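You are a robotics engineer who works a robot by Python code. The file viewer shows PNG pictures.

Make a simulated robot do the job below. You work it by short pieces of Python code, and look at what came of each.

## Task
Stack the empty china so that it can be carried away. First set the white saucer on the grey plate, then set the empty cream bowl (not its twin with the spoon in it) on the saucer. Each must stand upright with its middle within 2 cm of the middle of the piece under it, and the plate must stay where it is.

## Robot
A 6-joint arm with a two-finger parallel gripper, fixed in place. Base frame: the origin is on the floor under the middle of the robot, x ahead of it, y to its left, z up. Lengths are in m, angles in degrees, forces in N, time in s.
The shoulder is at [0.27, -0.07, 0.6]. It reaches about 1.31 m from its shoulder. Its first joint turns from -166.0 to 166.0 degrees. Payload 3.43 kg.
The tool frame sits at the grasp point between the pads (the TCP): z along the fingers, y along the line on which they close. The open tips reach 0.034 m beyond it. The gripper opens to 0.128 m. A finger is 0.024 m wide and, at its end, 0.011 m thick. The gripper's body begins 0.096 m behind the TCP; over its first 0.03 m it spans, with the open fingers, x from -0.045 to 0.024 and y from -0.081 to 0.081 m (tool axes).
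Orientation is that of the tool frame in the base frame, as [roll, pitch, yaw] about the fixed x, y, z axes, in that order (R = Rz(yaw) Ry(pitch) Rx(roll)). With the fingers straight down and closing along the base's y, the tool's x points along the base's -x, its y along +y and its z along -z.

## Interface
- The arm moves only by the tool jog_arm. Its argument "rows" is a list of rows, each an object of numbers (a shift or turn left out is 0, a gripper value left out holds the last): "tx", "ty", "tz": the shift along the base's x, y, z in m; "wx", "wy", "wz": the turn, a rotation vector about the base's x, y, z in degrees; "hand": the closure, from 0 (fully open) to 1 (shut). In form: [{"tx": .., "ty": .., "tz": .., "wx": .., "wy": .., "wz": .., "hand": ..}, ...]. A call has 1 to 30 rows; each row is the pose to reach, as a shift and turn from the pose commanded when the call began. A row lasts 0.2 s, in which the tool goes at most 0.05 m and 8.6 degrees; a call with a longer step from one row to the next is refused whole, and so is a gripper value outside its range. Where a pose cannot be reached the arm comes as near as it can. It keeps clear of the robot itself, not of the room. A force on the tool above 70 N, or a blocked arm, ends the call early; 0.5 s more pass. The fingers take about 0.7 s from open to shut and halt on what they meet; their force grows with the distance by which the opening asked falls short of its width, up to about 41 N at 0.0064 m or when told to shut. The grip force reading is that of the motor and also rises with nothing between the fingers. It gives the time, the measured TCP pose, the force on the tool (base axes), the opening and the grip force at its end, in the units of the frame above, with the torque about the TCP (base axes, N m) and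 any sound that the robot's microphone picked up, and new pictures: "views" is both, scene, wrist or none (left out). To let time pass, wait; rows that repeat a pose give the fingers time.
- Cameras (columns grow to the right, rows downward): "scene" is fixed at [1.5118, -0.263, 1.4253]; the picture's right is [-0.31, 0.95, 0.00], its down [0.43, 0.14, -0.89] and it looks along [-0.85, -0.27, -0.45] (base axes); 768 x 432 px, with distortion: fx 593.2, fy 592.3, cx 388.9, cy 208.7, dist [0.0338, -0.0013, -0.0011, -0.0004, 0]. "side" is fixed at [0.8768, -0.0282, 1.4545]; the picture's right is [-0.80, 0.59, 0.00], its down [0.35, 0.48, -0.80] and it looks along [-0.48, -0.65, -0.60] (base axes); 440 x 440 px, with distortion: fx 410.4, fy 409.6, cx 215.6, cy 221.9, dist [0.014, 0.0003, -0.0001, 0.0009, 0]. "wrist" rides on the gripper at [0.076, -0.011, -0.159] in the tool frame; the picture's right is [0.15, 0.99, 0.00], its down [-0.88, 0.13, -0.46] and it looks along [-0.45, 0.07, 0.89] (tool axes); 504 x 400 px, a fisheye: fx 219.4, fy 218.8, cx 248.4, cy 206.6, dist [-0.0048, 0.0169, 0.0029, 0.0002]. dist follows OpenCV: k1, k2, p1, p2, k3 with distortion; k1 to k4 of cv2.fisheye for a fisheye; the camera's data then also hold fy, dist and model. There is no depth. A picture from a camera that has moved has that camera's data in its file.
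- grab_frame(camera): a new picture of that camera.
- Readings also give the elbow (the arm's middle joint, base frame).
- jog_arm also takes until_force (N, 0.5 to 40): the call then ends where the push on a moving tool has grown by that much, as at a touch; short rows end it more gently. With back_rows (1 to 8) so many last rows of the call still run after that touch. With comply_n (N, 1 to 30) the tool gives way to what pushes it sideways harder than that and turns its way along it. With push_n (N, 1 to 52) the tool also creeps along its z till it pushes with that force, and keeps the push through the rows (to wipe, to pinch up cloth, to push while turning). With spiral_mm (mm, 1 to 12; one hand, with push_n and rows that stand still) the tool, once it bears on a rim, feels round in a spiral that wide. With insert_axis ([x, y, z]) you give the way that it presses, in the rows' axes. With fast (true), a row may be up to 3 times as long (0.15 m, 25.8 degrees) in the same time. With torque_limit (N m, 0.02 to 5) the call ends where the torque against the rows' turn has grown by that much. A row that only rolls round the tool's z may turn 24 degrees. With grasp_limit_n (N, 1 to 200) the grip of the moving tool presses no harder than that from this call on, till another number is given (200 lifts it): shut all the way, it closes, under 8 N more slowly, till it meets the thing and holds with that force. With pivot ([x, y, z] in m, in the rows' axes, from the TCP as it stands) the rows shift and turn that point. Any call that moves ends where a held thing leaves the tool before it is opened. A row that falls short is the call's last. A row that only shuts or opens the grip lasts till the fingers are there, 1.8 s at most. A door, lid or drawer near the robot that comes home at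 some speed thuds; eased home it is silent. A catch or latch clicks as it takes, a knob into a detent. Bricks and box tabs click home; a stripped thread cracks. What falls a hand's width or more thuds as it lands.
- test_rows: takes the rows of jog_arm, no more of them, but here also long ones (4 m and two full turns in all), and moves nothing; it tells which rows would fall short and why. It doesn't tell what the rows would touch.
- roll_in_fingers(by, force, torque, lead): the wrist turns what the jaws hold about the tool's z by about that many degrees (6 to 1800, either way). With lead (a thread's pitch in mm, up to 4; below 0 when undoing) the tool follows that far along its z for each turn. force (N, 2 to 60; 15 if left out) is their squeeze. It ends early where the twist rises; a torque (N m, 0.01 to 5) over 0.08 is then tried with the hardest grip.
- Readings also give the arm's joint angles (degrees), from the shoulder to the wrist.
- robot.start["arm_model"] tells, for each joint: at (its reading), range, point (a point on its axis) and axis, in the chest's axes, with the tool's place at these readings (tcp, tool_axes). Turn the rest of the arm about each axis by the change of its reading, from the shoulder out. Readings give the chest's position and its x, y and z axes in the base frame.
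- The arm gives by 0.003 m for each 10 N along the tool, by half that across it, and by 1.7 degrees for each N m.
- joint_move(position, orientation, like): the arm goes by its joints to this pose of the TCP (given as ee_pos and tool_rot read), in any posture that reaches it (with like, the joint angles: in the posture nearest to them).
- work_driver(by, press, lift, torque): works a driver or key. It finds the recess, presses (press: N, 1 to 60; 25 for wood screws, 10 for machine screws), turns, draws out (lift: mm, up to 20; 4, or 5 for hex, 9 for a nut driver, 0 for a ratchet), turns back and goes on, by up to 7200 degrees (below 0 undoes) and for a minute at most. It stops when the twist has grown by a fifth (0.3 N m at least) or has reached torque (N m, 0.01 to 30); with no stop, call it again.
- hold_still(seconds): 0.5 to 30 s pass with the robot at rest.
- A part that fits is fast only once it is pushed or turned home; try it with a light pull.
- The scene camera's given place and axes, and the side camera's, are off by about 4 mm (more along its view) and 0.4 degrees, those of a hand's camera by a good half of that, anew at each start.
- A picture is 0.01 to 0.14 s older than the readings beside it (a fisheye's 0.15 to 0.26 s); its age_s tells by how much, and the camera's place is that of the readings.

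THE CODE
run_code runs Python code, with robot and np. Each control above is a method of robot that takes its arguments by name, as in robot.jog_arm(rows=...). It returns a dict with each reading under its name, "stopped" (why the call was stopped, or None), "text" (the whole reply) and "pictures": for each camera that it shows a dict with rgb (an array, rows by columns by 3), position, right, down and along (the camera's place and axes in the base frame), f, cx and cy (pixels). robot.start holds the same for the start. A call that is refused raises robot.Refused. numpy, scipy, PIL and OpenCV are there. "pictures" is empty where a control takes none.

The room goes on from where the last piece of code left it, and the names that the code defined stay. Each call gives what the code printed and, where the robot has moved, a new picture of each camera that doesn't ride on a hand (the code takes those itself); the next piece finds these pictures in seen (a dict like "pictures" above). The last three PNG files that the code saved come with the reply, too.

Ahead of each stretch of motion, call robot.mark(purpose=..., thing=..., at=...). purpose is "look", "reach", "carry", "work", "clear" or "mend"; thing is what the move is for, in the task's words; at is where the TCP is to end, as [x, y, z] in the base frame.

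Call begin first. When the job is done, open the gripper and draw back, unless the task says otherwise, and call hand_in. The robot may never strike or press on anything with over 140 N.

Request:
begin()

```text
The code runs in /workdir/runs/start0.
time: 0.0
ee_pos: [-0.0767, -0.5733, 1.0473]
tool_rot: [179.9, 0.1, 180.0]
contact_force: [-0.3, -0.5, -0.3]
torque: [0.01, -0.03, 0.0]
grip_width: 0.1282
grip_force: 0.1
joint angles: [124.7, 9.8, 0.0, 68.3, 0.0, 101.8, -124.7]
elbow: [0.1881, -0.1822, 1.155]
chest position: [0.2696, -0.0002, 0.5985]
chest axes: [[1.0, 0.0, -0.0007], [0.0, 1.0, 0.002], [0.0007, -0.002, 1.0]]
at 0 s; pictures: scene, side
```

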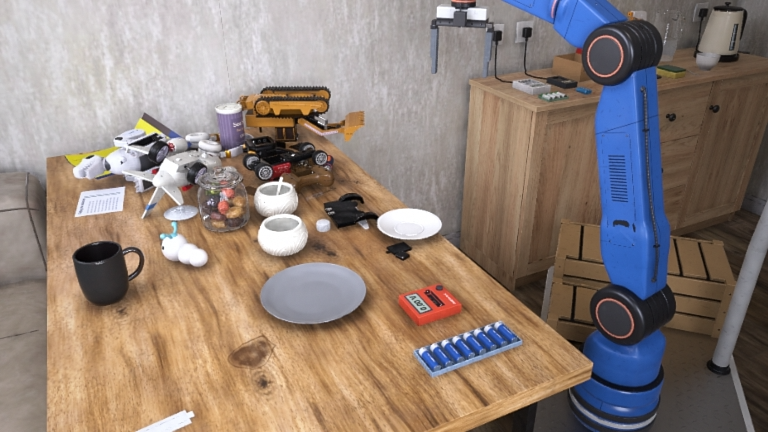

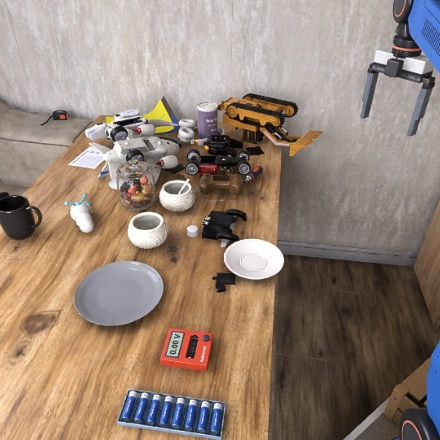

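```python
import cv2, json
from PIL import Image
print({k:v for k,v in robot.start.items() if k not in('pictures',)})
P=robot.start['pictures']
for k,v in P.items():
    print(k,{a:b for a,b in v.items() if a!='rgb'})
def crop(im,x0,y0,x1,y1,s,name):
    c=cv2.resize(im[y0:y1,x0:x1],None,fx=s,fy=s,interpolation=cv2.INTER_CUBIC)
    Image.fromarray(c).save(name); return c
crop(P['scene']['rgb'],230,160,470,340,5,'a.png')
crop(P['side']['rgb'],60,160,300,340,5,'b.png')
w=robot.grab_frame(camera='wrist')
print(w.keys())
W=w['pictures']['wrist']
print({a:b for a,b in W.items() if a!='rgb'})
crop(W['rgb'],0,0,504,400,2,'c.png')
```

```text
{'stopped': None, 'text': 'time: 0.0\nee_pos: [-0.0767, -0.5733, 1.0473]\ntool_rot: [179.9, 0.1, 180.0]\ncontact_force: [-0.3, -0.5, -0.3]\ntorque: [0.01, -0.03, 0.0]\ngrip_width: 0.1282\ngrip_force: 0.1\njoint angles: [124.7, 9.8, 0.0, 68.3, 0.0, 101.8, -124.7]\nelbow: [0.1881, -0.1822, 1.155]\nchest position: [0.2696, -0.0002, 0.5985]\nchest axes: [[1.0, 0.0, -0.0007], [0.0, 1.0, 0.002], [0.0007, -0.002, 1.0]]', 'time': 0.0, 'ee_pos': [-0.0767, -0.5733, 1.0473], 'tool_rot': [179.9, 0.1, 180.0], 'contact_force': [-0.3, -0.5, -0.3], 'torque': [0.01, -0.03, 0.0], 'grip_width': 0.1282, 'grip_force': 0.1, 'joint angles': [124.7, 9.8, 0.0, 68.3, 0.0, 101.8, -124.7], 'elbow': [0.1881, -0.1822, 1.155], 'chest position': [0.2696, -0.0002, 0.5985], 'chest axes': [[1.0, 0.0, -0.0007], [0.0, 1.0, 0.002], [0.0007, -0.002, 1.0]], 'arm_model': {'at': [124.73, 9.78, 0.0, 68.33, 0.04, 101.84, -124.71], 'range': [[-164.0, 164.0], [-84.0, 118.0], [0.0, 0.0], [2.0, 147.0], [-164.0, 164.0], [-115.0, 115.0], [-172.0, 172.0]], 'point': [[-0.0003, -0.0691, -0.1635], [-0.0004, -0.0688, 0.0015], [-0.0172, -0.0924, 0.1708], [-0.0815, -0.184, 0.5582], [-0.1632, -0.3017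, 0.6344], [-0.3481, -0.5682, 0.7031], [-0.348, -0.5684, 0.6331]], 'axis': [[0.0007, -0.002, -1.0], [0.8219, -0.5696, 0.0017], [0.0, 0.0, 0.0], [0.8219, -0.5696, 0.0017], [-0.5576, -0.8038, 0.2072], [0.822, -0.5695, 0.0025], [0.0009, -0.0032, -1.0]], 'slides': [False, False, False, False, False, False, False], 'tcp': [-0.3479, -0.569, 0.4521], 'tool_axes': [[-1.0, 0.0001, -0.0009], [0.0001, 1.0, -0.0032], [0.0009, -0.0032, -1.0]]}}
scene {'position': array([ 1.5118, -0.263 ,  1.4253]), 'right': array([-0.3054,  0.9522,  0.    ]), 'down': array([ 0.4288,  0.1375, -0.8929]), 'along': array([-0.8502, -0.2727, -0.4503]), 'f': 593.2, 'cx': 388.9, 'cy': 208.7, 'fy': 592.3, 'dist': array([ 0.0338, -0.0013, -0.0011, -0.0004,  0.    ]), 'model': 'radial', 'age_s': 0.08}
wrist {'position': array([-0.1533, -0.5851,  1.2061]), 'right': array([-0.1467,  0.9891,  0.0016]), 'down': array([0.8805, 0.13  , 0.4558]), 'along': array([ 0.4507,  0.0683, -0.89  ]), 'f': 219.4, 'cx': 248.4, 'cy': 206.6, 'fy': 218.8, 'dist': array([-0.0048,  0.0169,  0.0029,  0.0002]), 'model': 'fisheye', 'age_s': 0.205}
side {'position': array([ 0.8768, -0.0282,  1.4545]), 'right': array([-0.8042,  0.5943,  0.    ]), 'down': array([ 0.3539,  0.479 , -0.8033]), 'along': array([-0.4774, -0.6461, -0.5955]), 'f': 410.4, 'cx': 215.6, 'cy': 221.9, 'fy': 409.6, 'dist': array([ 0.014 ,  0.0003, -0.0001,  0.0009,  0.    ]), 'model': 'radial', 'age_s': 0.071}
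dict_keys(['stopped', 'text', 'taken', 'pictures'])
{'position': array([-0.1533, -0.5851,  1.2061]), 'right': array([-0.1467,  0.9891,  0.0016]), 'down': array([0.8805, 0.13  , 0.4558]), 'along': array([ 0.4507,  0.0683, -0.89  ]), 'f': 219.4, 'cx': 248.4, 'cy': 206.6, 'fy': 218.8, 'dist': array([-0.0048,  0.0169,  0.0029,  0.0002]), 'model': 'fisheye', 'age_s': 0.205}
at 0 s; pictures: a.png, b.png, c.png
```

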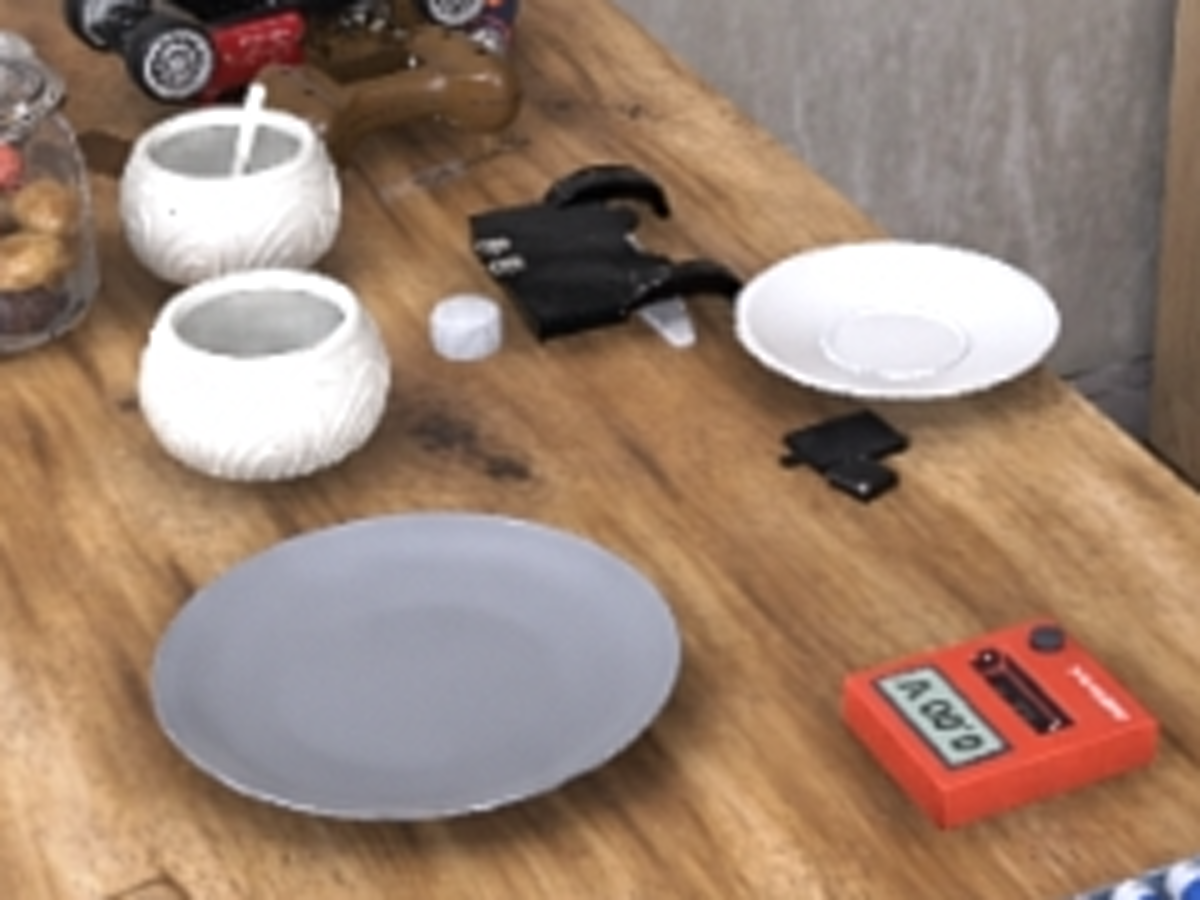

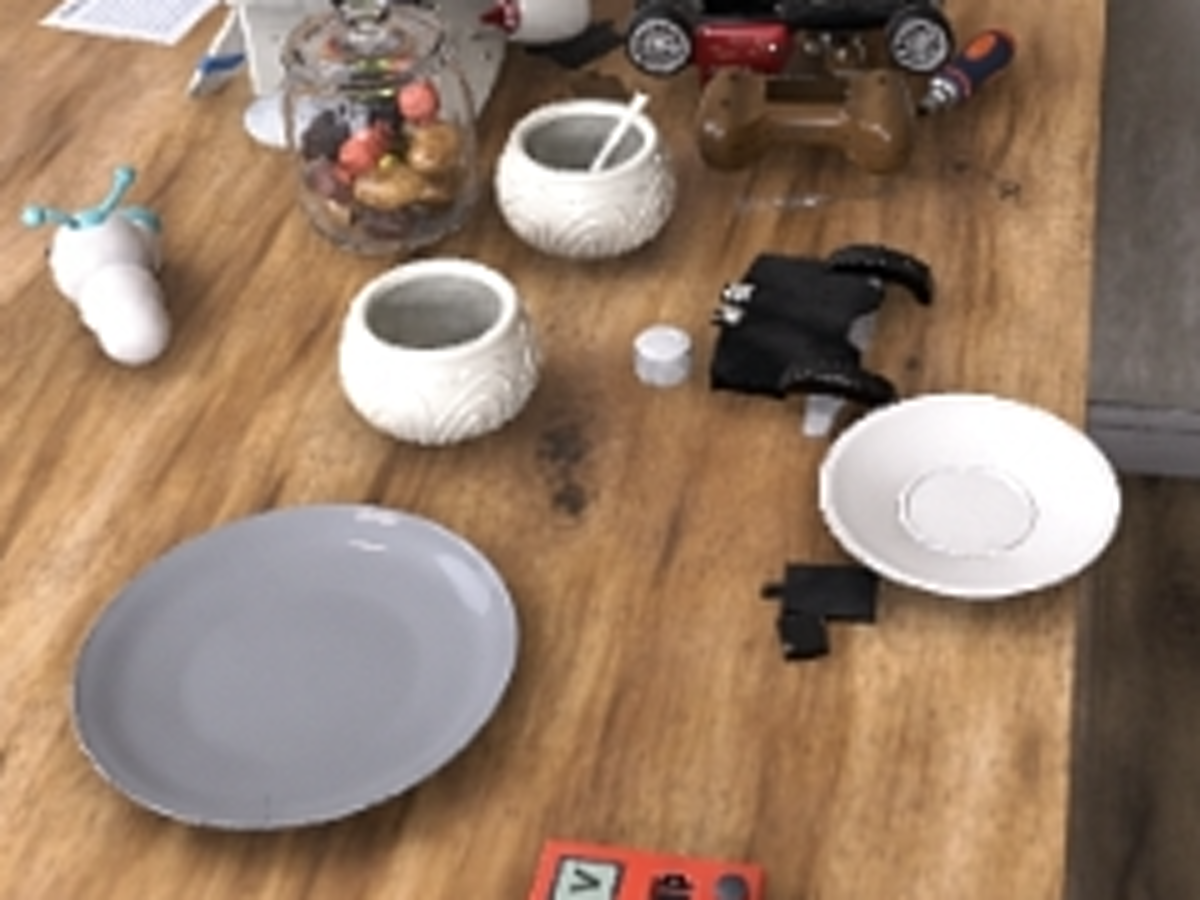

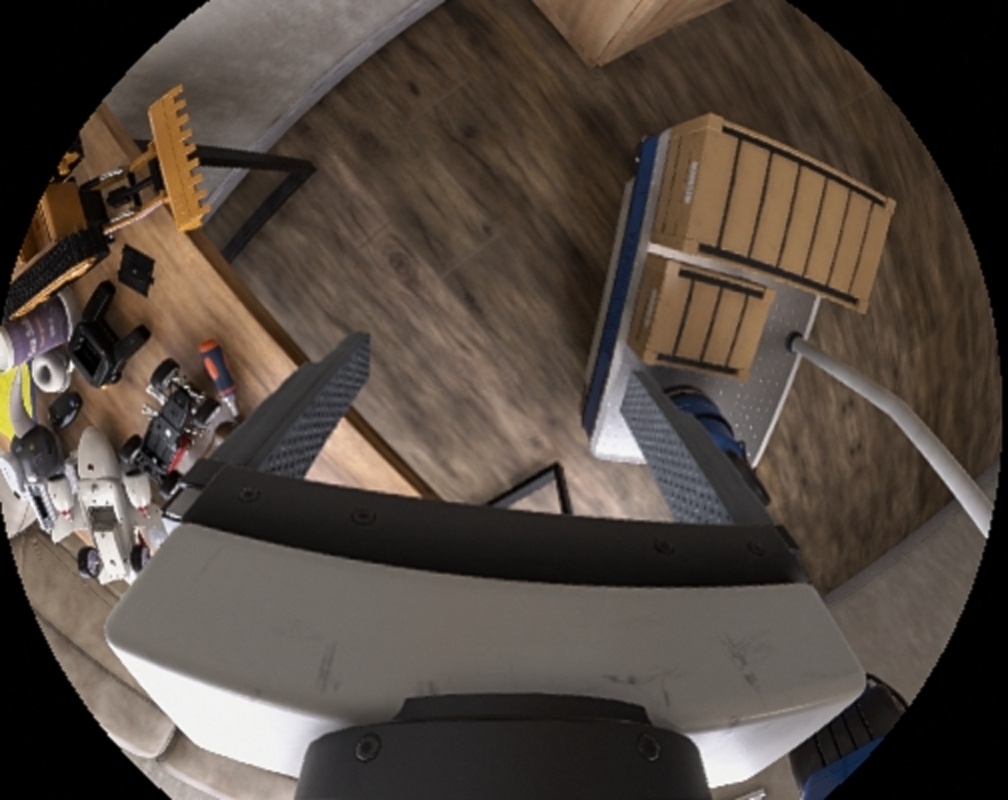

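```python
from scipy.optimize import least_squares
from scipy.spatial.transform import Rotation as Rot
def Kof(c): return np.array([[c['f'],0,c['cx']],[0,c['fy'],c['cy']],[0,0,1.]])
def Rof(c):
    R=np.array([c['right'],c['down'],c['along']],float)
    u,s,vt=np.linalg.svd(R); return u@vt
def proj(c,X):
    X=np.atleast_2d(np.array(X,float)); Xc=(X-c['position'])@Rof(c).T
    d=np.array(c['dist'],float)
    if c['model']=='fisheye':
        r=np.hypot(Xc[:,0],Xc[:,1]); th=np.arctan2(r,Xc[:,2])
        td=th*(1+d[0]*th**2+d[1]*th**4+d[2]*th**6+d[3]*th**8)
        return np.stack([c['f']*td*Xc[:,0]/r+c['cx'],c['fy']*td*Xc[:,1]/r+c['cy']],1)
    return cv2.projectPoints(Xc,np.zeros(3),np.zeros(3),Kof(c),d)[0][:,0]
def ray(c,uv):
    uv=np.atleast_2d(np.array(uv,float)); d=np.array(c['dist'],float)
    if c['model']=='fisheye':
        x=(uv[:,0]-c['cx'])/c['f']; y=(uv[:,1]-c['cy'])/c['fy']; td=np.hypot(x,y)
        T=np.linspace(0,1.7,4000); TD=T*(1+d[0]*T**2+d[1]*T**4+d[2]*T**6+d[3]*T**8)
        th=np.interp(td,TD,T); v=np.stack([np.sin(th)*x/td,np.sin(th)*y/td,np.cos(th)],1)
    else:
        n=cv2.undistortPoints(uv[:,None],Kof(c),d)[:,0]; v=np.c_[n,np.ones(len(n))]; v/=np.linalg.norm(v,axis=1)[:,None]
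    return v@Rof(c)
def onz(c,uv,z):
    r=ray(c,uv); t=(z-c['position'][2])/r[:,2]; return c['position']+r*t[:,None]
def tri(obs):
    A=np.zeros((3,3));b=np.zeros(3)
    for c,uv in obs:
        r=ray(c,uv)[0]; M=np.eye(3)-np.outer(r,r); A+=M;b+=M@c['position']
    X=np.linalg.solve(A,b)
    return X,[np.round(proj(c,X)[0]-uv,2) for c,uv in obs]
S=dict(P['scene']);D=dict(P['side'])
def avg(cam,n=8):
    ims=[robot.grab_frame(camera=cam)['pictures'][cam] for i in range(n)]
    c=dict(ims[-1]); c['rgb']=np.mean([i['rgb'].astype(float) for i in ims],0).round().astype(np.uint8)
    c['sd']=np.std([i['rgb'].astype(float) for i in ims],0).mean()
    return c
S=avg('scene');D=avg('side');print(S['sd'],D['sd'])
a=lambda x,y:np.array([230+(x+.5)/5-.5,160+(y+.5)/5-.5]); b=lambda x,y:np.array([60+(x+.5)/5-.5,160+(y+.5)/5-.5])
for n,p,q in [('saucer rim c',(897,318),(970,495)),('saucer well',(896,343),(967,511)),('plate',(416,664),(297,665)),('bowl top',(258,317),(433,306)),('cap top',(466,313),(662,343)),('knot',(505,466),(570,498)),('knob',(1047,636),(735,886)),('spoon',(257,88),(642,97))]:
    print(n,tri([(S,a(*p)),(D,b(*q))]))
crop(S['rgb'],360,190,460,270,10,'a.png')
crop(D['rgb'],205,220,305,300,10,'b.png')
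```

```text
0.6881777121255909 0.6985576544671602
saucer rim c (array([ 0.34773809, -0.58656332,  0.77728322]), [array([0.43, 0.62]), array([-0.17, -0.69])])
saucer well (array([ 0.34782326, -0.58737322,  0.76488306]), [array([0.21, 0.29]), array([-0.08, -0.32])])
plate (array([ 0.66465475, -0.68513011,  0.77245939]), [array([0.78, 1.12]), array([-0.24, -1.13])])
bowl top (array([ 0.51164864, -0.82606751,  0.82276066]), [array([0.24, 0.42]), array([-0.08, -0.39])])
cap top (array([ 0.40145813, -0.7797666 ,  0.77657092]), [array([0.18, 0.29]), array([-0.06, -0.28])])
knot (array([ 0.49882329, -0.71955782,  0.75980488]), [array([0.42, 0.64]), array([-0.14, -0.64])])
knob (array([ 0.57977319, -0.4607927 ,  0.77894718]), [array([0.15, 0.17]), array([-0.05, -0.22])])
spoon (array([ 0.31683108, -0.92420862,  0.83449454]), [array([0.38, 0.73]), array([-0.13, -0.67])])
at 0 s; pictures: a.png, b.png
```

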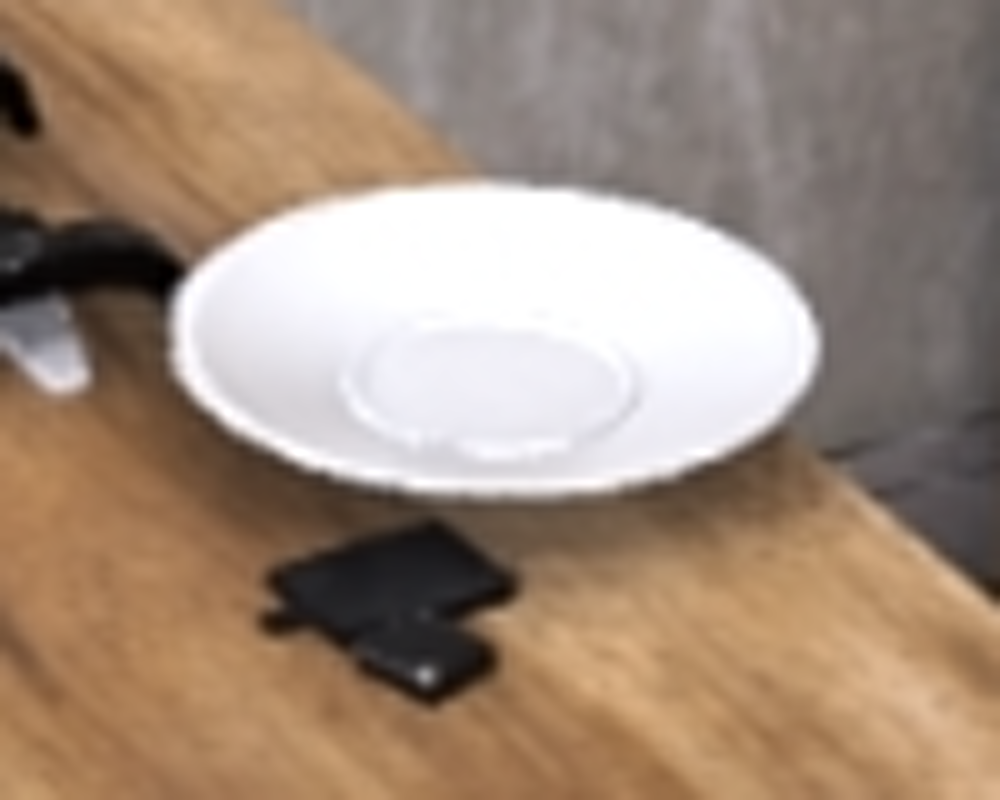

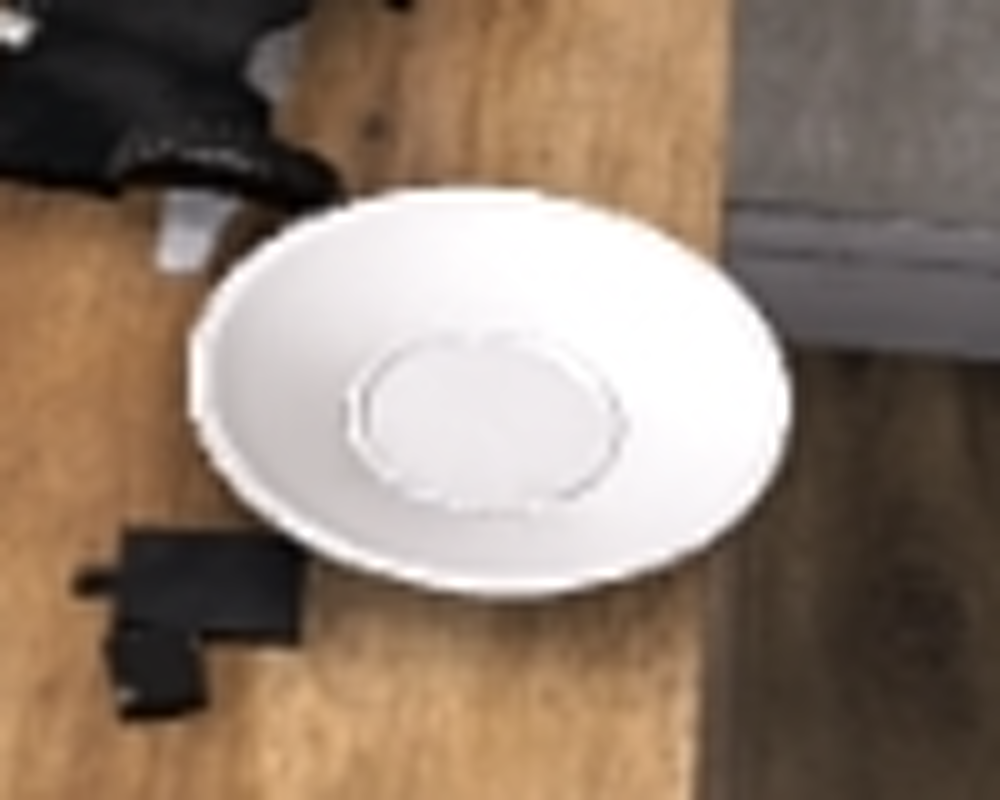

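```python
from scipy.ndimage import map_coordinates, gaussian_filter
def circ(p,n=90,a0=0,a1=360):
    t=np.radians(np.linspace(a0,a1,n,endpoint=False)); return np.c_[p[0]+p[3]*np.cos(t),p[1]+p[3]*np.sin(t),np.full(n,p[2])]
def edges(c,p,w=3,n=90,chan=None,sign=0):
    uv=proj(c,circ(p,n)); tg=np.roll(uv,-1,0)-np.roll(uv,1,0); nr=np.c_[tg[:,1],-tg[:,0]]; nr/=np.linalg.norm(nr,axis=1)[:,None]
    if np.mean(np.sum(nr*(uv-uv.mean(0)),1))<0: nr=-nr
    s=np.arange(-w,w+.01,.1); im=c['rgb'].astype(float); out=[];st=[]
    for u,m in zip(uv,nr):
        q=u+s[:,None]*m
        v=np.stack([map_coordinates(im[...,k],[q[:,1],q[:,0]],order=1) for k in range(3)],1)
        g=gaussian_filter(v,(5,0),order=(1,0),mode='nearest')
        g=np.linalg.norm(g,axis=1) if chan is None else sign*(g@np.array(chan))
        i=g.argmax(); out.append(q[i]); st.append(g[i] if 0<i<len(s)-1 else 0)
    return np.array(out),np.array(st)
def cdist(c,p,E):
    uv=proj(c,circ(p,720)); d=np.linalg.norm(E[:,None]-uv[None],axis=2); i=d.argmin(1)
    tg=np.roll(uv,-1,0)-np.roll(uv,1,0); nr=np.c_[tg[:,1],-tg[:,0]]; nr/=np.linalg.norm(nr,axis=1)[:,None]
    return np.sum((E-uv[i])*nr[i],1)
def fitc(cams,p,it=3,w=3,**k):
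    p=np.array(p,float)
    for j in range(it):
        Es=[]
        for c in cams:
            E,s=edges(c,p,w,**k); Es.append(E[s>0.5])
        r=least_squares(lambda q:np.concatenate([cdist(c,q,E) for c,E in zip(cams,Es)]),p,loss='soft_l1',f_scale=.5,x_scale=.001,diff_step=1e-5); p=r.x
    return p,np.sqrt(np.mean(r.fun**2)),Es
sau,e,Es=fitc([S,D],[.3477,-.5866,.777,.073]);print('saucer',sau,e)
pla,e,Ep=fitc([S,D],[.664,-.685,.772,.1],chan=[-1,0,1],sign=-1);print('plate',pla,e)
bwl,e,Eb=fitc([S,D],[.5116,-.826,.8227,.035],chan=[1,1,1],sign=1,w=2);print('bowl inner',bwl,e)
def top(c,z,x0=0.1,x1=0.95,y0=-1.1,y1=-0.3,s=1200):
    xs=np.arange(x0,x1,1/s);ys=np.arange(y1,y0,-1/s);X,Y=np.meshgrid(xs,ys)
    uv=proj(c,np.c_[X.ravel(),Y.ravel(),np.full(X.size,z)]).astype(np.float32)
    im=cv2.remap(c['rgb'],uv[:,0].reshape(X.shape),uv[:,1].reshape(X.shape),cv2.INTER_CUBIC)
    return im
def grid(im,x0=0.1,x1=0.95,y0=-1.1,y1=-0.3,s=1200,st=.1):
    im=im.copy()
    for x in np.arange(np.ceil(x0/st)*st,x1,st):
        cv2.line(im,(int((x-x0)*s),0),(int((x-x0)*s),im.shape[0]),(0,255,255),1);cv2.putText(im,'%.2f'%x,(int((x-x0)*s)+2,14),0,.5,(0,255,0),1)
    for y in np.arange(np.ceil(y0/st)*st,y1,st):
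        cv2.line(im,(0,int((y1-y)*s)),(im.shape[1],int((y1-y)*s)),(0,255,255),1);cv2.putText(im,'%.2f'%y,(2,int((y1-y)*s)-2),0,.5,(0,255,0),1)
    return im
ta=top(S,.755);tb=top(D,.755)
Image.fromarray(grid(ta)).save('a.png');Image.fromarray(grid(tb)).save('b.png')
# table height by texture match
for (x,y) in [(.5,-.70),(.47,-.55),(.8,-.78),(.85,-.6),(.7,-.88),(.75,-.53),(.22,-.8)]:
    A=top(S,.755,x-.04,x+.04,y-.04,y+.04,1000).mean(2).astype(np.float32);B=top(D,.755,x-.06,x+.06,y-.06,y+.06,1000).mean(2).astype(np.float32)
    m=cv2.matchTemplate(B,A,cv2.TM_CCOEFF_NORMED);j,i=np.unravel_index(m.argmax(),m.shape)
    print(x,y,m.max(),i-20,20-j,tri([(S,proj(S,[x,y,.755])[0]),(D,proj(D,[x+(i-20)/1000,y+(20-j)/1000,.755])[0])]))
```

```text
saucer [ 0.34830434 -0.58738031  0.77959128  0.07496545] 0.3344675210655719
plate [ 0.66296598 -0.68532619  0.77739654  0.09994378] 0.5439485095599208
bowl inner [ 0.51333891 -0.82407821  0.82177164  0.03438933] 0.5913131961357834
0.5 -0.7 0.6344249 3 -1 (array([ 0.50466893, -0.69799191,  0.75810622]), [array([-0.  , -0.01]), array([0.  , 0.01])])
0.47 -0.55 0.9536241 5 1 (array([ 0.47634051, -0.54764849,  0.75832424]), [array([0.27, 0.35]), array([-0.1, -0.4])])
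0.8 -0.78 0.9897879 4 3 (array([ 0.80385182, -0.77649247,  0.7573445 ]), [array([0.44, 0.66]), array([-0.11, -0.61])])
0.85 -0.6 0.96263164 2 2 (array([ 0.85176835, -0.59848155,  0.75593217]), [array([0.38, 0.49]), array([-0.08, -0.52])])
0.7 -0.88 0.9927773 6 4 (array([ 0.70620235, -0.87446995,  0.75849677]), [array([0.48, 0.77]), array([-0.14, -0.67])])
0.75 -0.53 0.97171336 2 1 (array([ 0.75199182, -0.5288723 ,  0.75623405]), [array([0.24, 0.29]), array([-0.06, -0.34])])
0.22 -0.8 0.77069354 20 -2 (array([ 0.25416462, -0.78521275,  0.77170157]), [array([0.23, 0.39]), array([-0.08, -0.39])])
at 0 s; pictures: a.png, b.png
```

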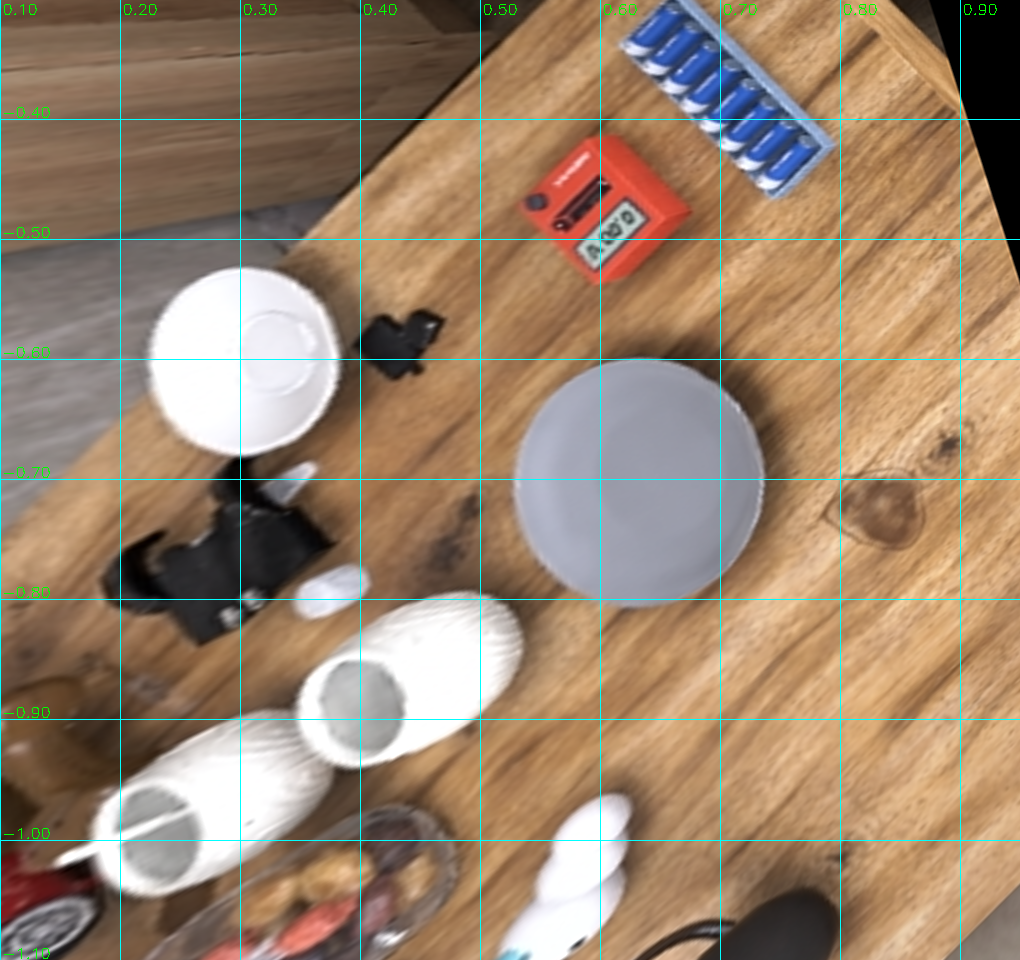

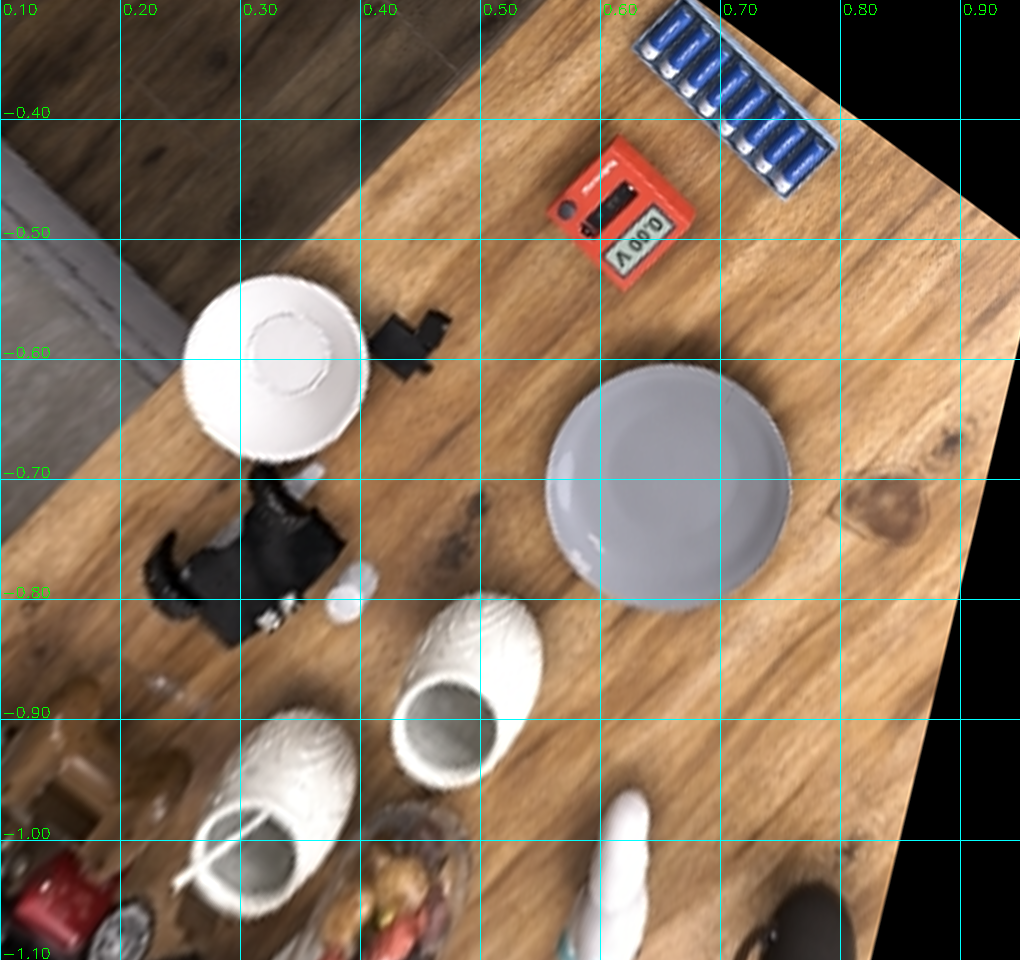

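```python
def Rtool(r): return Rot.from_euler('xyz',r,degrees=True).as_matrix()
st=robot.start
R0=Rtool(st['tool_rot']);p0=np.array(st['ee_pos'])
def over(c,pts,x0,y0,x1,y1,s,name=None,col=(255,0,0),r=2):
    im=cv2.resize(c['rgb'][y0:y1,x0:x1],None,fx=s,fy=s,interpolation=cv2.INTER_CUBIC)
    if len(pts):
        for u in proj(c,pts):
            if np.all(np.abs(u)<5000): cv2.circle(im,(int(round((u[0]-x0+.5)*s-.5)),int(round((u[1]-y0+.5)*s-.5))),r,col,-1)
    if name: Image.fromarray(im).save(name)
    return im
def gpts(w): return np.array([[x,sg*y,.034] for x in(-.012,.012) for y in (w/2,w/2+.011) for sg in(1,-1)]+[[x,y,z] for x in(-.045,.024) for y in(-.081,.081) for z in(-.096,-.126)])
G=gpts(.128)@R0.T+p0
over(S,G,410,0,520,90,10,'a.png',r=3);over(D,G,345,10,440,145,7,'b.png',r=3);over(W,G,60,130,440,330,3,'c.png')
AM=st['arm_model'];Cp=np.array(st['chest position']);Ca=np.array(st['chest axes'])
def fk(q,allp=False):
    R=np.eye(3);t=np.zeros(3);pts=[]
    for i in range(7):
        ax=np.array(AM['axis'][i]);pt=np.array(AM['point'][i]);pts.append(R@pt+t)
        if np.linalg.norm(ax)<.5: continue
        Ri=Rot.from_rotvec(ax/np.linalg.norm(ax)*np.radians(q[i]-AM['at'][i])).as_matrix()
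        t=R@(pt-Ri@pt)+t;R=R@Ri
    p=Cp+(R@np.array(AM['tcp'])+t)@Ca;Rt=Ca.T@R@np.array(AM['tool_axes']).T
    return (p,Rt,Cp+np.array(pts)@Ca) if allp else (p,Rt)
print(fk(st['joint angles']))
idx=[0,1,3,4,5,6]
def ik(p,R,q0):
    def f(x):
        q=np.zeros(7);q[idx]=x;pp,RR=fk(q);return np.r_[pp-p,.3*Rot.from_matrix(RR@R.T).as_rotvec()]
    r=least_squares(f,np.array(q0,float)[idx]);q=np.zeros(7);q[idx]=r.x;return q,np.linalg.norm(r.fun)
def Rside(az,tilt,sg):
    # az: heading of fingers, tilt below level; sg=+1: tool y up, -1: tool y down
    a,t=np.radians([az,tilt]);h=np.array([np.cos(a),np.sin(a),0]);u=np.array([0,0,1.])
    z=h*np.cos(t)-u*np.sin(t);y=sg*(h*np.sin(t)+u*np.cos(t));return np.c_[np.cross(y,z),y,z]
np.set_printoptions(precision=4,suppress=True,linewidth=150)
for az in(-47,-35,-25):
  for sg in(1,-1):
    for back in (0.0,0.05):
        R=Rside(az,27,sg);h=np.array([np.cos(np.radians(az)),np.sin(np.radians(az)),0])
        p=sau[:3]-h*.075-R[:,2]*(.014+back)
        q=np.array(st['joint angles']);rv=Rot.from_matrix(R@R0.T).as_rotvec()
        for s in np.linspace(0,1,15): q,e=ik(p0+(p-p0)*s,Rot.from_rotvec(rv*s).as_matrix()@R0,q)
        print(az,sg,back,q.round(0),round(e,4),np.degrees(np.linalg.norm(rv)).round(),R[:,0])
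```

```text
(array([-0.07808301, -0.57050738,  1.04973797]), array([[-1.00000028e+00, -1.08576713e-04, -8.57894783e-04],
       [-1.02984468e-04,  1.00000595e+00, -1.52850414e-03],
       [ 8.58372659e-04, -1.52850251e-03, -1.00000623e+00]]))
-47 1 0.0 [115. -14.   0. 142.  80.  57. -30.] 0.0 144.0 [0.7314 0.682  0.    ]
-47 1 0.05 [122. -17.   0. 141.  74.  64. -27.] 0.0 144.0 [0.7314 0.682  0.    ]
-47 -1 0.0 [ 115.  -14.    0.  142.   80.   57. -210.] 0.0 75.0 [-0.7314 -0.682   0.    ]
-47 -1 0.05 [ 122.  -17.    0.  141.   74.   64. -207.] 0.0 75.0 [-0.7314 -0.682   0.    ]
-35 1 0.0 [117.  -7.   0. 136.  73.  68. -34.] 0.0 134.0 [0.5736 0.8192 0.    ]
-35 1 0.05 [124.  -9.   0. 135.  68.  74. -33.] 0.0 134.0 [0.5736 0.8192 0.    ]
-35 -1 0.0 [ 117.   -7.    0.  136.   73.   68. -214.] 0.0 82.0 [-0.5736 -0.8192  0.    ]
-35 -1 0.05 [ 124.   -9.    0.  135.   68.   74. -213.] 0.0 82.0 [-0.5736 -0.8192  0.    ]
-25 1 0.0 [118.  -1.   0. 131.  67.  75. -37.] 0.0 125.0 [0.4226 0.9063 0.    ]
-25 1 0.05 [123.  -2.   0. 129.  63.  81. -36.] 0.0 125.0 [0.4226 0.9063 0.    ]
-25 -1 0.0 [ 118.   -1.    0.  131.   67.   75. -217.] 0.0 88.0 [-0.4226 -0.9063  0.    ]
-25 -1 0.05 [ 123.   -2.    0.  129.   63.   81. -216.] 0.0 88.0 [-0.4226 -0.9063  0.    ]
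at 0 s; pictures: a.png, b.png, c.png
```

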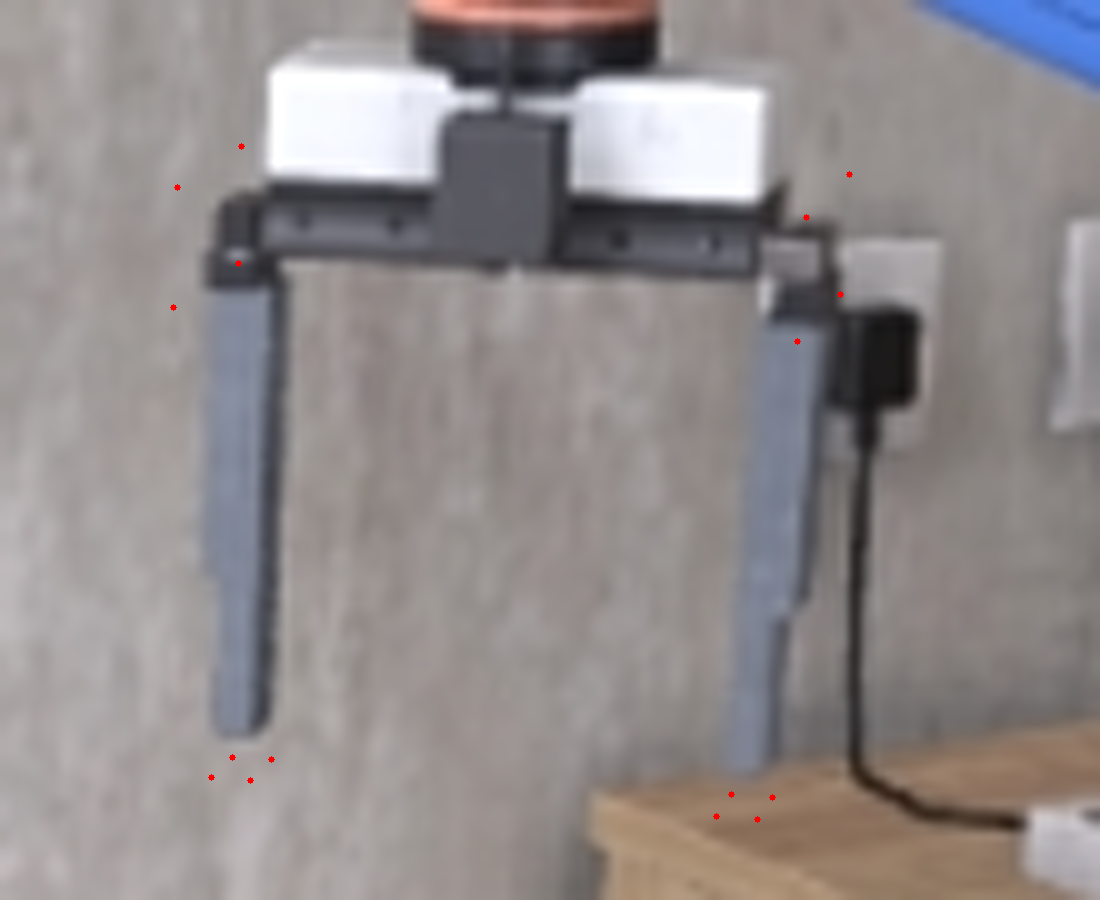

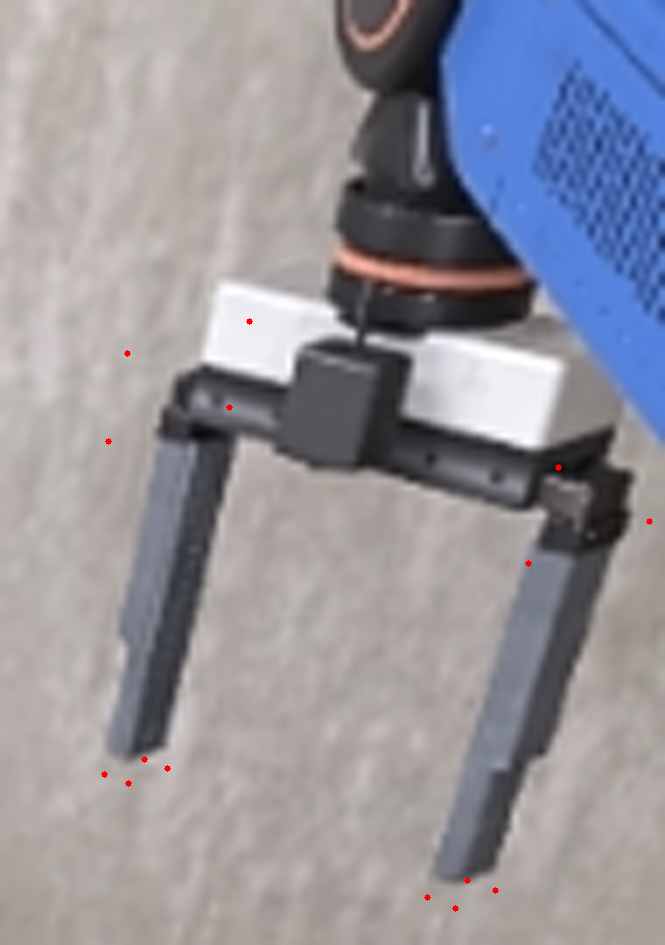

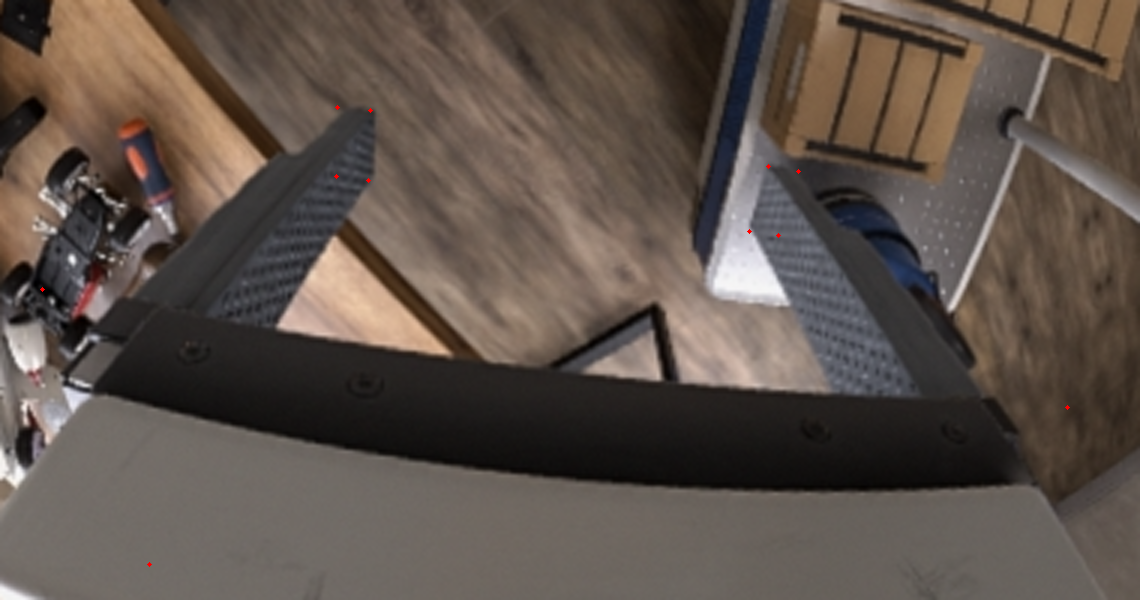

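```python
cmd={'p':p0.copy(),'R':R0.copy(),'h':0.0}
def hand(w): return float(np.clip(1-w/.128,0,1))
def ease(n,a=.3):
    t=np.linspace(0,1,2001);v=np.minimum(1,np.minimum(t,1-t)/a);v=np.sin(v*np.pi/2);s=np.cumsum(v);s=(s-s[0])/(s[-1]-s[0]);return np.interp(np.arange(1,n+1)/n,t,s)
def mkrows(poses):
    rows=[]
    for p,R,h in poses:
        d=p-cmd['p'];w=np.degrees(Rot.from_matrix(R@cmd['R'].T).as_rotvec())
        r=dict(tx=float(d[0]),ty=float(d[1]),tz=float(d[2]),wx=float(w[0]),wy=float(w[1]),wz=float(w[2]))
        if h is not None:r['hand']=float(h)
        rows.append(r)
    return rows
def line(p,R=None,h=None,n=8,a=.3):
    R=cmd['R'] if R is None else R;rv=Rot.from_matrix(R@cmd['R'].T).as_rotvec();p=np.array(p,float)
    return [(cmd['p']+(p-cmd['p'])*s,Rot.from_rotvec(rv*s).as_matrix()@cmd['R'],None if h is None else cmd['h']+(h-cmd['h'])*s) for s in ease(n,a)]
log=[]
def go(poses,**k):
    r=robot.jog_arm(rows=mkrows(poses),**k);log.append(r)
    if r['stopped']: cmd['p']=np.array(r['ee_pos']);cmd['R']=Rtool(r['tool_rot'])
    else: cmd['p']=poses[-1][0].copy();cmd['R']=poses[-1][1].copy()
    for q in poses:
        if q[2] is not None: cmd['h']=q[2]
    print(r['text']);return r
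def jpath(poses,q):
    for p,R,h in poses:
        q,e=ik(p,R,q);print(p,q.round(0),round(e,4))
AZ=-47;TH=27
Rg=Rside(AZ,TH,1);hh=np.array([np.cos(np.radians(AZ)),np.sin(np.radians(AZ)),0])
rim=np.array([sau[0],sau[1],.771])-hh*.075
P1=rim-Rg[:,2]*(.034+.045)
path=line(P1,Rg,hand(.04),n=22,a=.25)
jpath(path,st['joint angles'])
print(robot.test_rows(rows=mkrows(path))['text'])
```

```text
[-0.0741 -0.5726  1.0454] [ 124.   10.    0.   69.    0.  102. -123.] 0.0
[-0.0666 -0.5704  1.0398] [ 124.   10.    0.   70.    1.  103. -120.] 0.0
[-0.0548 -0.5671  1.0311] [ 124.   10.    0.   71.    3.  104. -116.] 0.0
[-0.0396 -0.5628  1.0199] [ 125.    9.    0.   73.    6.  105. -110.] 0.0
[-0.0222 -0.5579  1.0071] [ 125.    8.    0.   76.    9.  105. -103.] 0.0
[-0.0042 -0.5528  0.9938] [125.   8.   0.  79.  13. 105. -96.] 0.0
[ 0.0139 -0.5476  0.9804] [126.   7.   0.  83.  17. 104. -90.] 0.0
[ 0.032  -0.5425  0.9671] [126.   6.   0.  86.  21. 103. -83.] 0.0
[ 0.0501 -0.5374  0.9537] [127.   4.   0.  91.  25. 102. -77.] 0.0
[ 0.0682 -0.5323  0.9404] [127.   3.   0.  95.  29. 100. -72.] 0.0
[ 0.0863 -0.5271  0.927 ] [128.   1.   0.  99.  33.  98. -66.] 0.0
[ 0.1044 -0.522   0.9137] [128.  -0.   0. 104.  37.  95. -61.] 0.0
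[ 0.1225 -0.5169  0.9003] [129.  -2.   0. 108.  41.  93. -56.] 0.0
[ 0.1406 -0.5118  0.8869] [129.  -4.   0. 113.  45.  90. -52.] 0.0
[ 0.1587 -0.5066  0.8736] [129.  -6.   0. 118.  49.  86. -48.] 0.0
[ 0.1768 -0.5015  0.8602] [129.  -8.   0. 123.  54.  83. -43.] 0.0
[ 0.1949 -0.4964  0.8469] [129. -10.   0. 128.  58.  79. -39.] 0.0
[ 0.2122 -0.4915  0.8341] [128. -12.   0. 132.  63.  75. -36.] 0.0
[ 0.2274 -0.4872  0.8229] [127. -14.   0. 136.  67.  72. -33.] 0.0
[ 0.2391 -0.4839  0.8142] [126. -16.   0. 139.  70.  68. -30.] 0.0
[ 0.2466 -0.4818  0.8087] [125. -17.   0. 141.  72.  66. -28.] 0.0
[ 0.2491 -0.481   0.8069] [125. -17.   0. 142.  73.  66. -28.] 0.0
every row is in reach
at 0 s; pictures: scene, side
```

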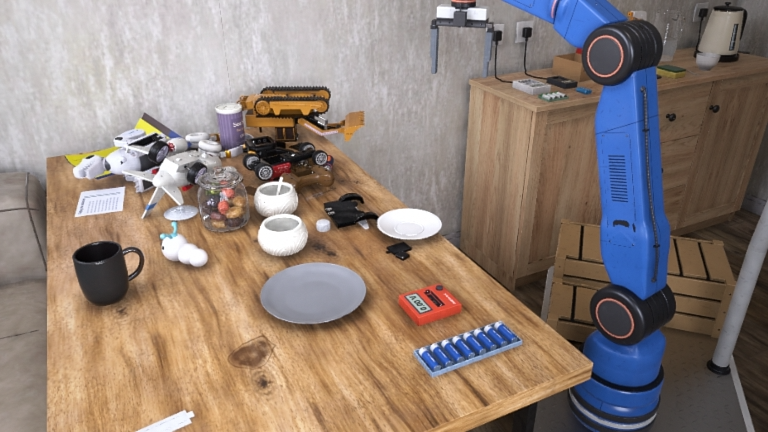

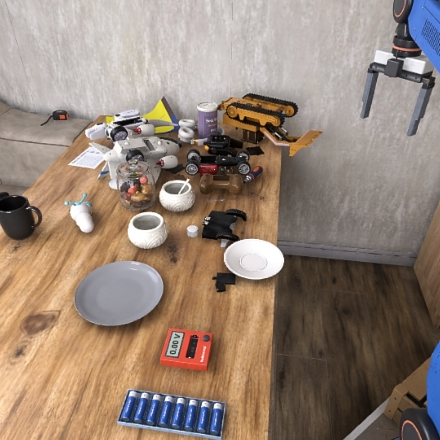

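```python
S0,D0=S,D;W0=avg('wrist')
robot.mark(purpose='reach',thing='white saucer',at=(rim-Rg[:,2]*.014).tolist())
r1=go(path)
S1=avg('scene');D1=avg('side');W1=avg('wrist')
def pose(r): return np.array(r['ee_pos']),Rtool(r['tool_rot'])
p1,R1=pose(r1);G=gpts(r1['grip_width'])@R1.T+p1
over(S1,G,365,150,545,270,6,'a.png');over(D1,G,210,190,390,320,6,'b.png');over(W1,np.r_[G,circ([sau[0],sau[1],.771,.075])],0,0,504,400,2.5,'c.png',r=1)
```

```text
time: 5.4
ee_pos: [0.2498, -0.4805, 0.8099]
tool_rot: [117.2, 0.0, 43.1]
contact_force: [-0.7, 0.7, 0.2]
torque: [0.01, 0.0, 0.02]
grip_width: 0.0401
grip_force: 0.0
joint angles: [125.2, -17.4, 0.0, 141.2, 72.4, 66.2, -27.4]
elbow: [0.3427, 0.0356, 1.1609]
joints allow a turn about the tool's z of: [200.0, -140.0]
chest position: [0.2714, -0.0004, 0.5991]
chest axes: [[1.0, 0.0001, -0.0011], [-0.0001, 1.0, 0.0009], [0.0011, -0.0009, 1.0]]
at 5 s; pictures: scene, side, a.png, b.png, c.png
```

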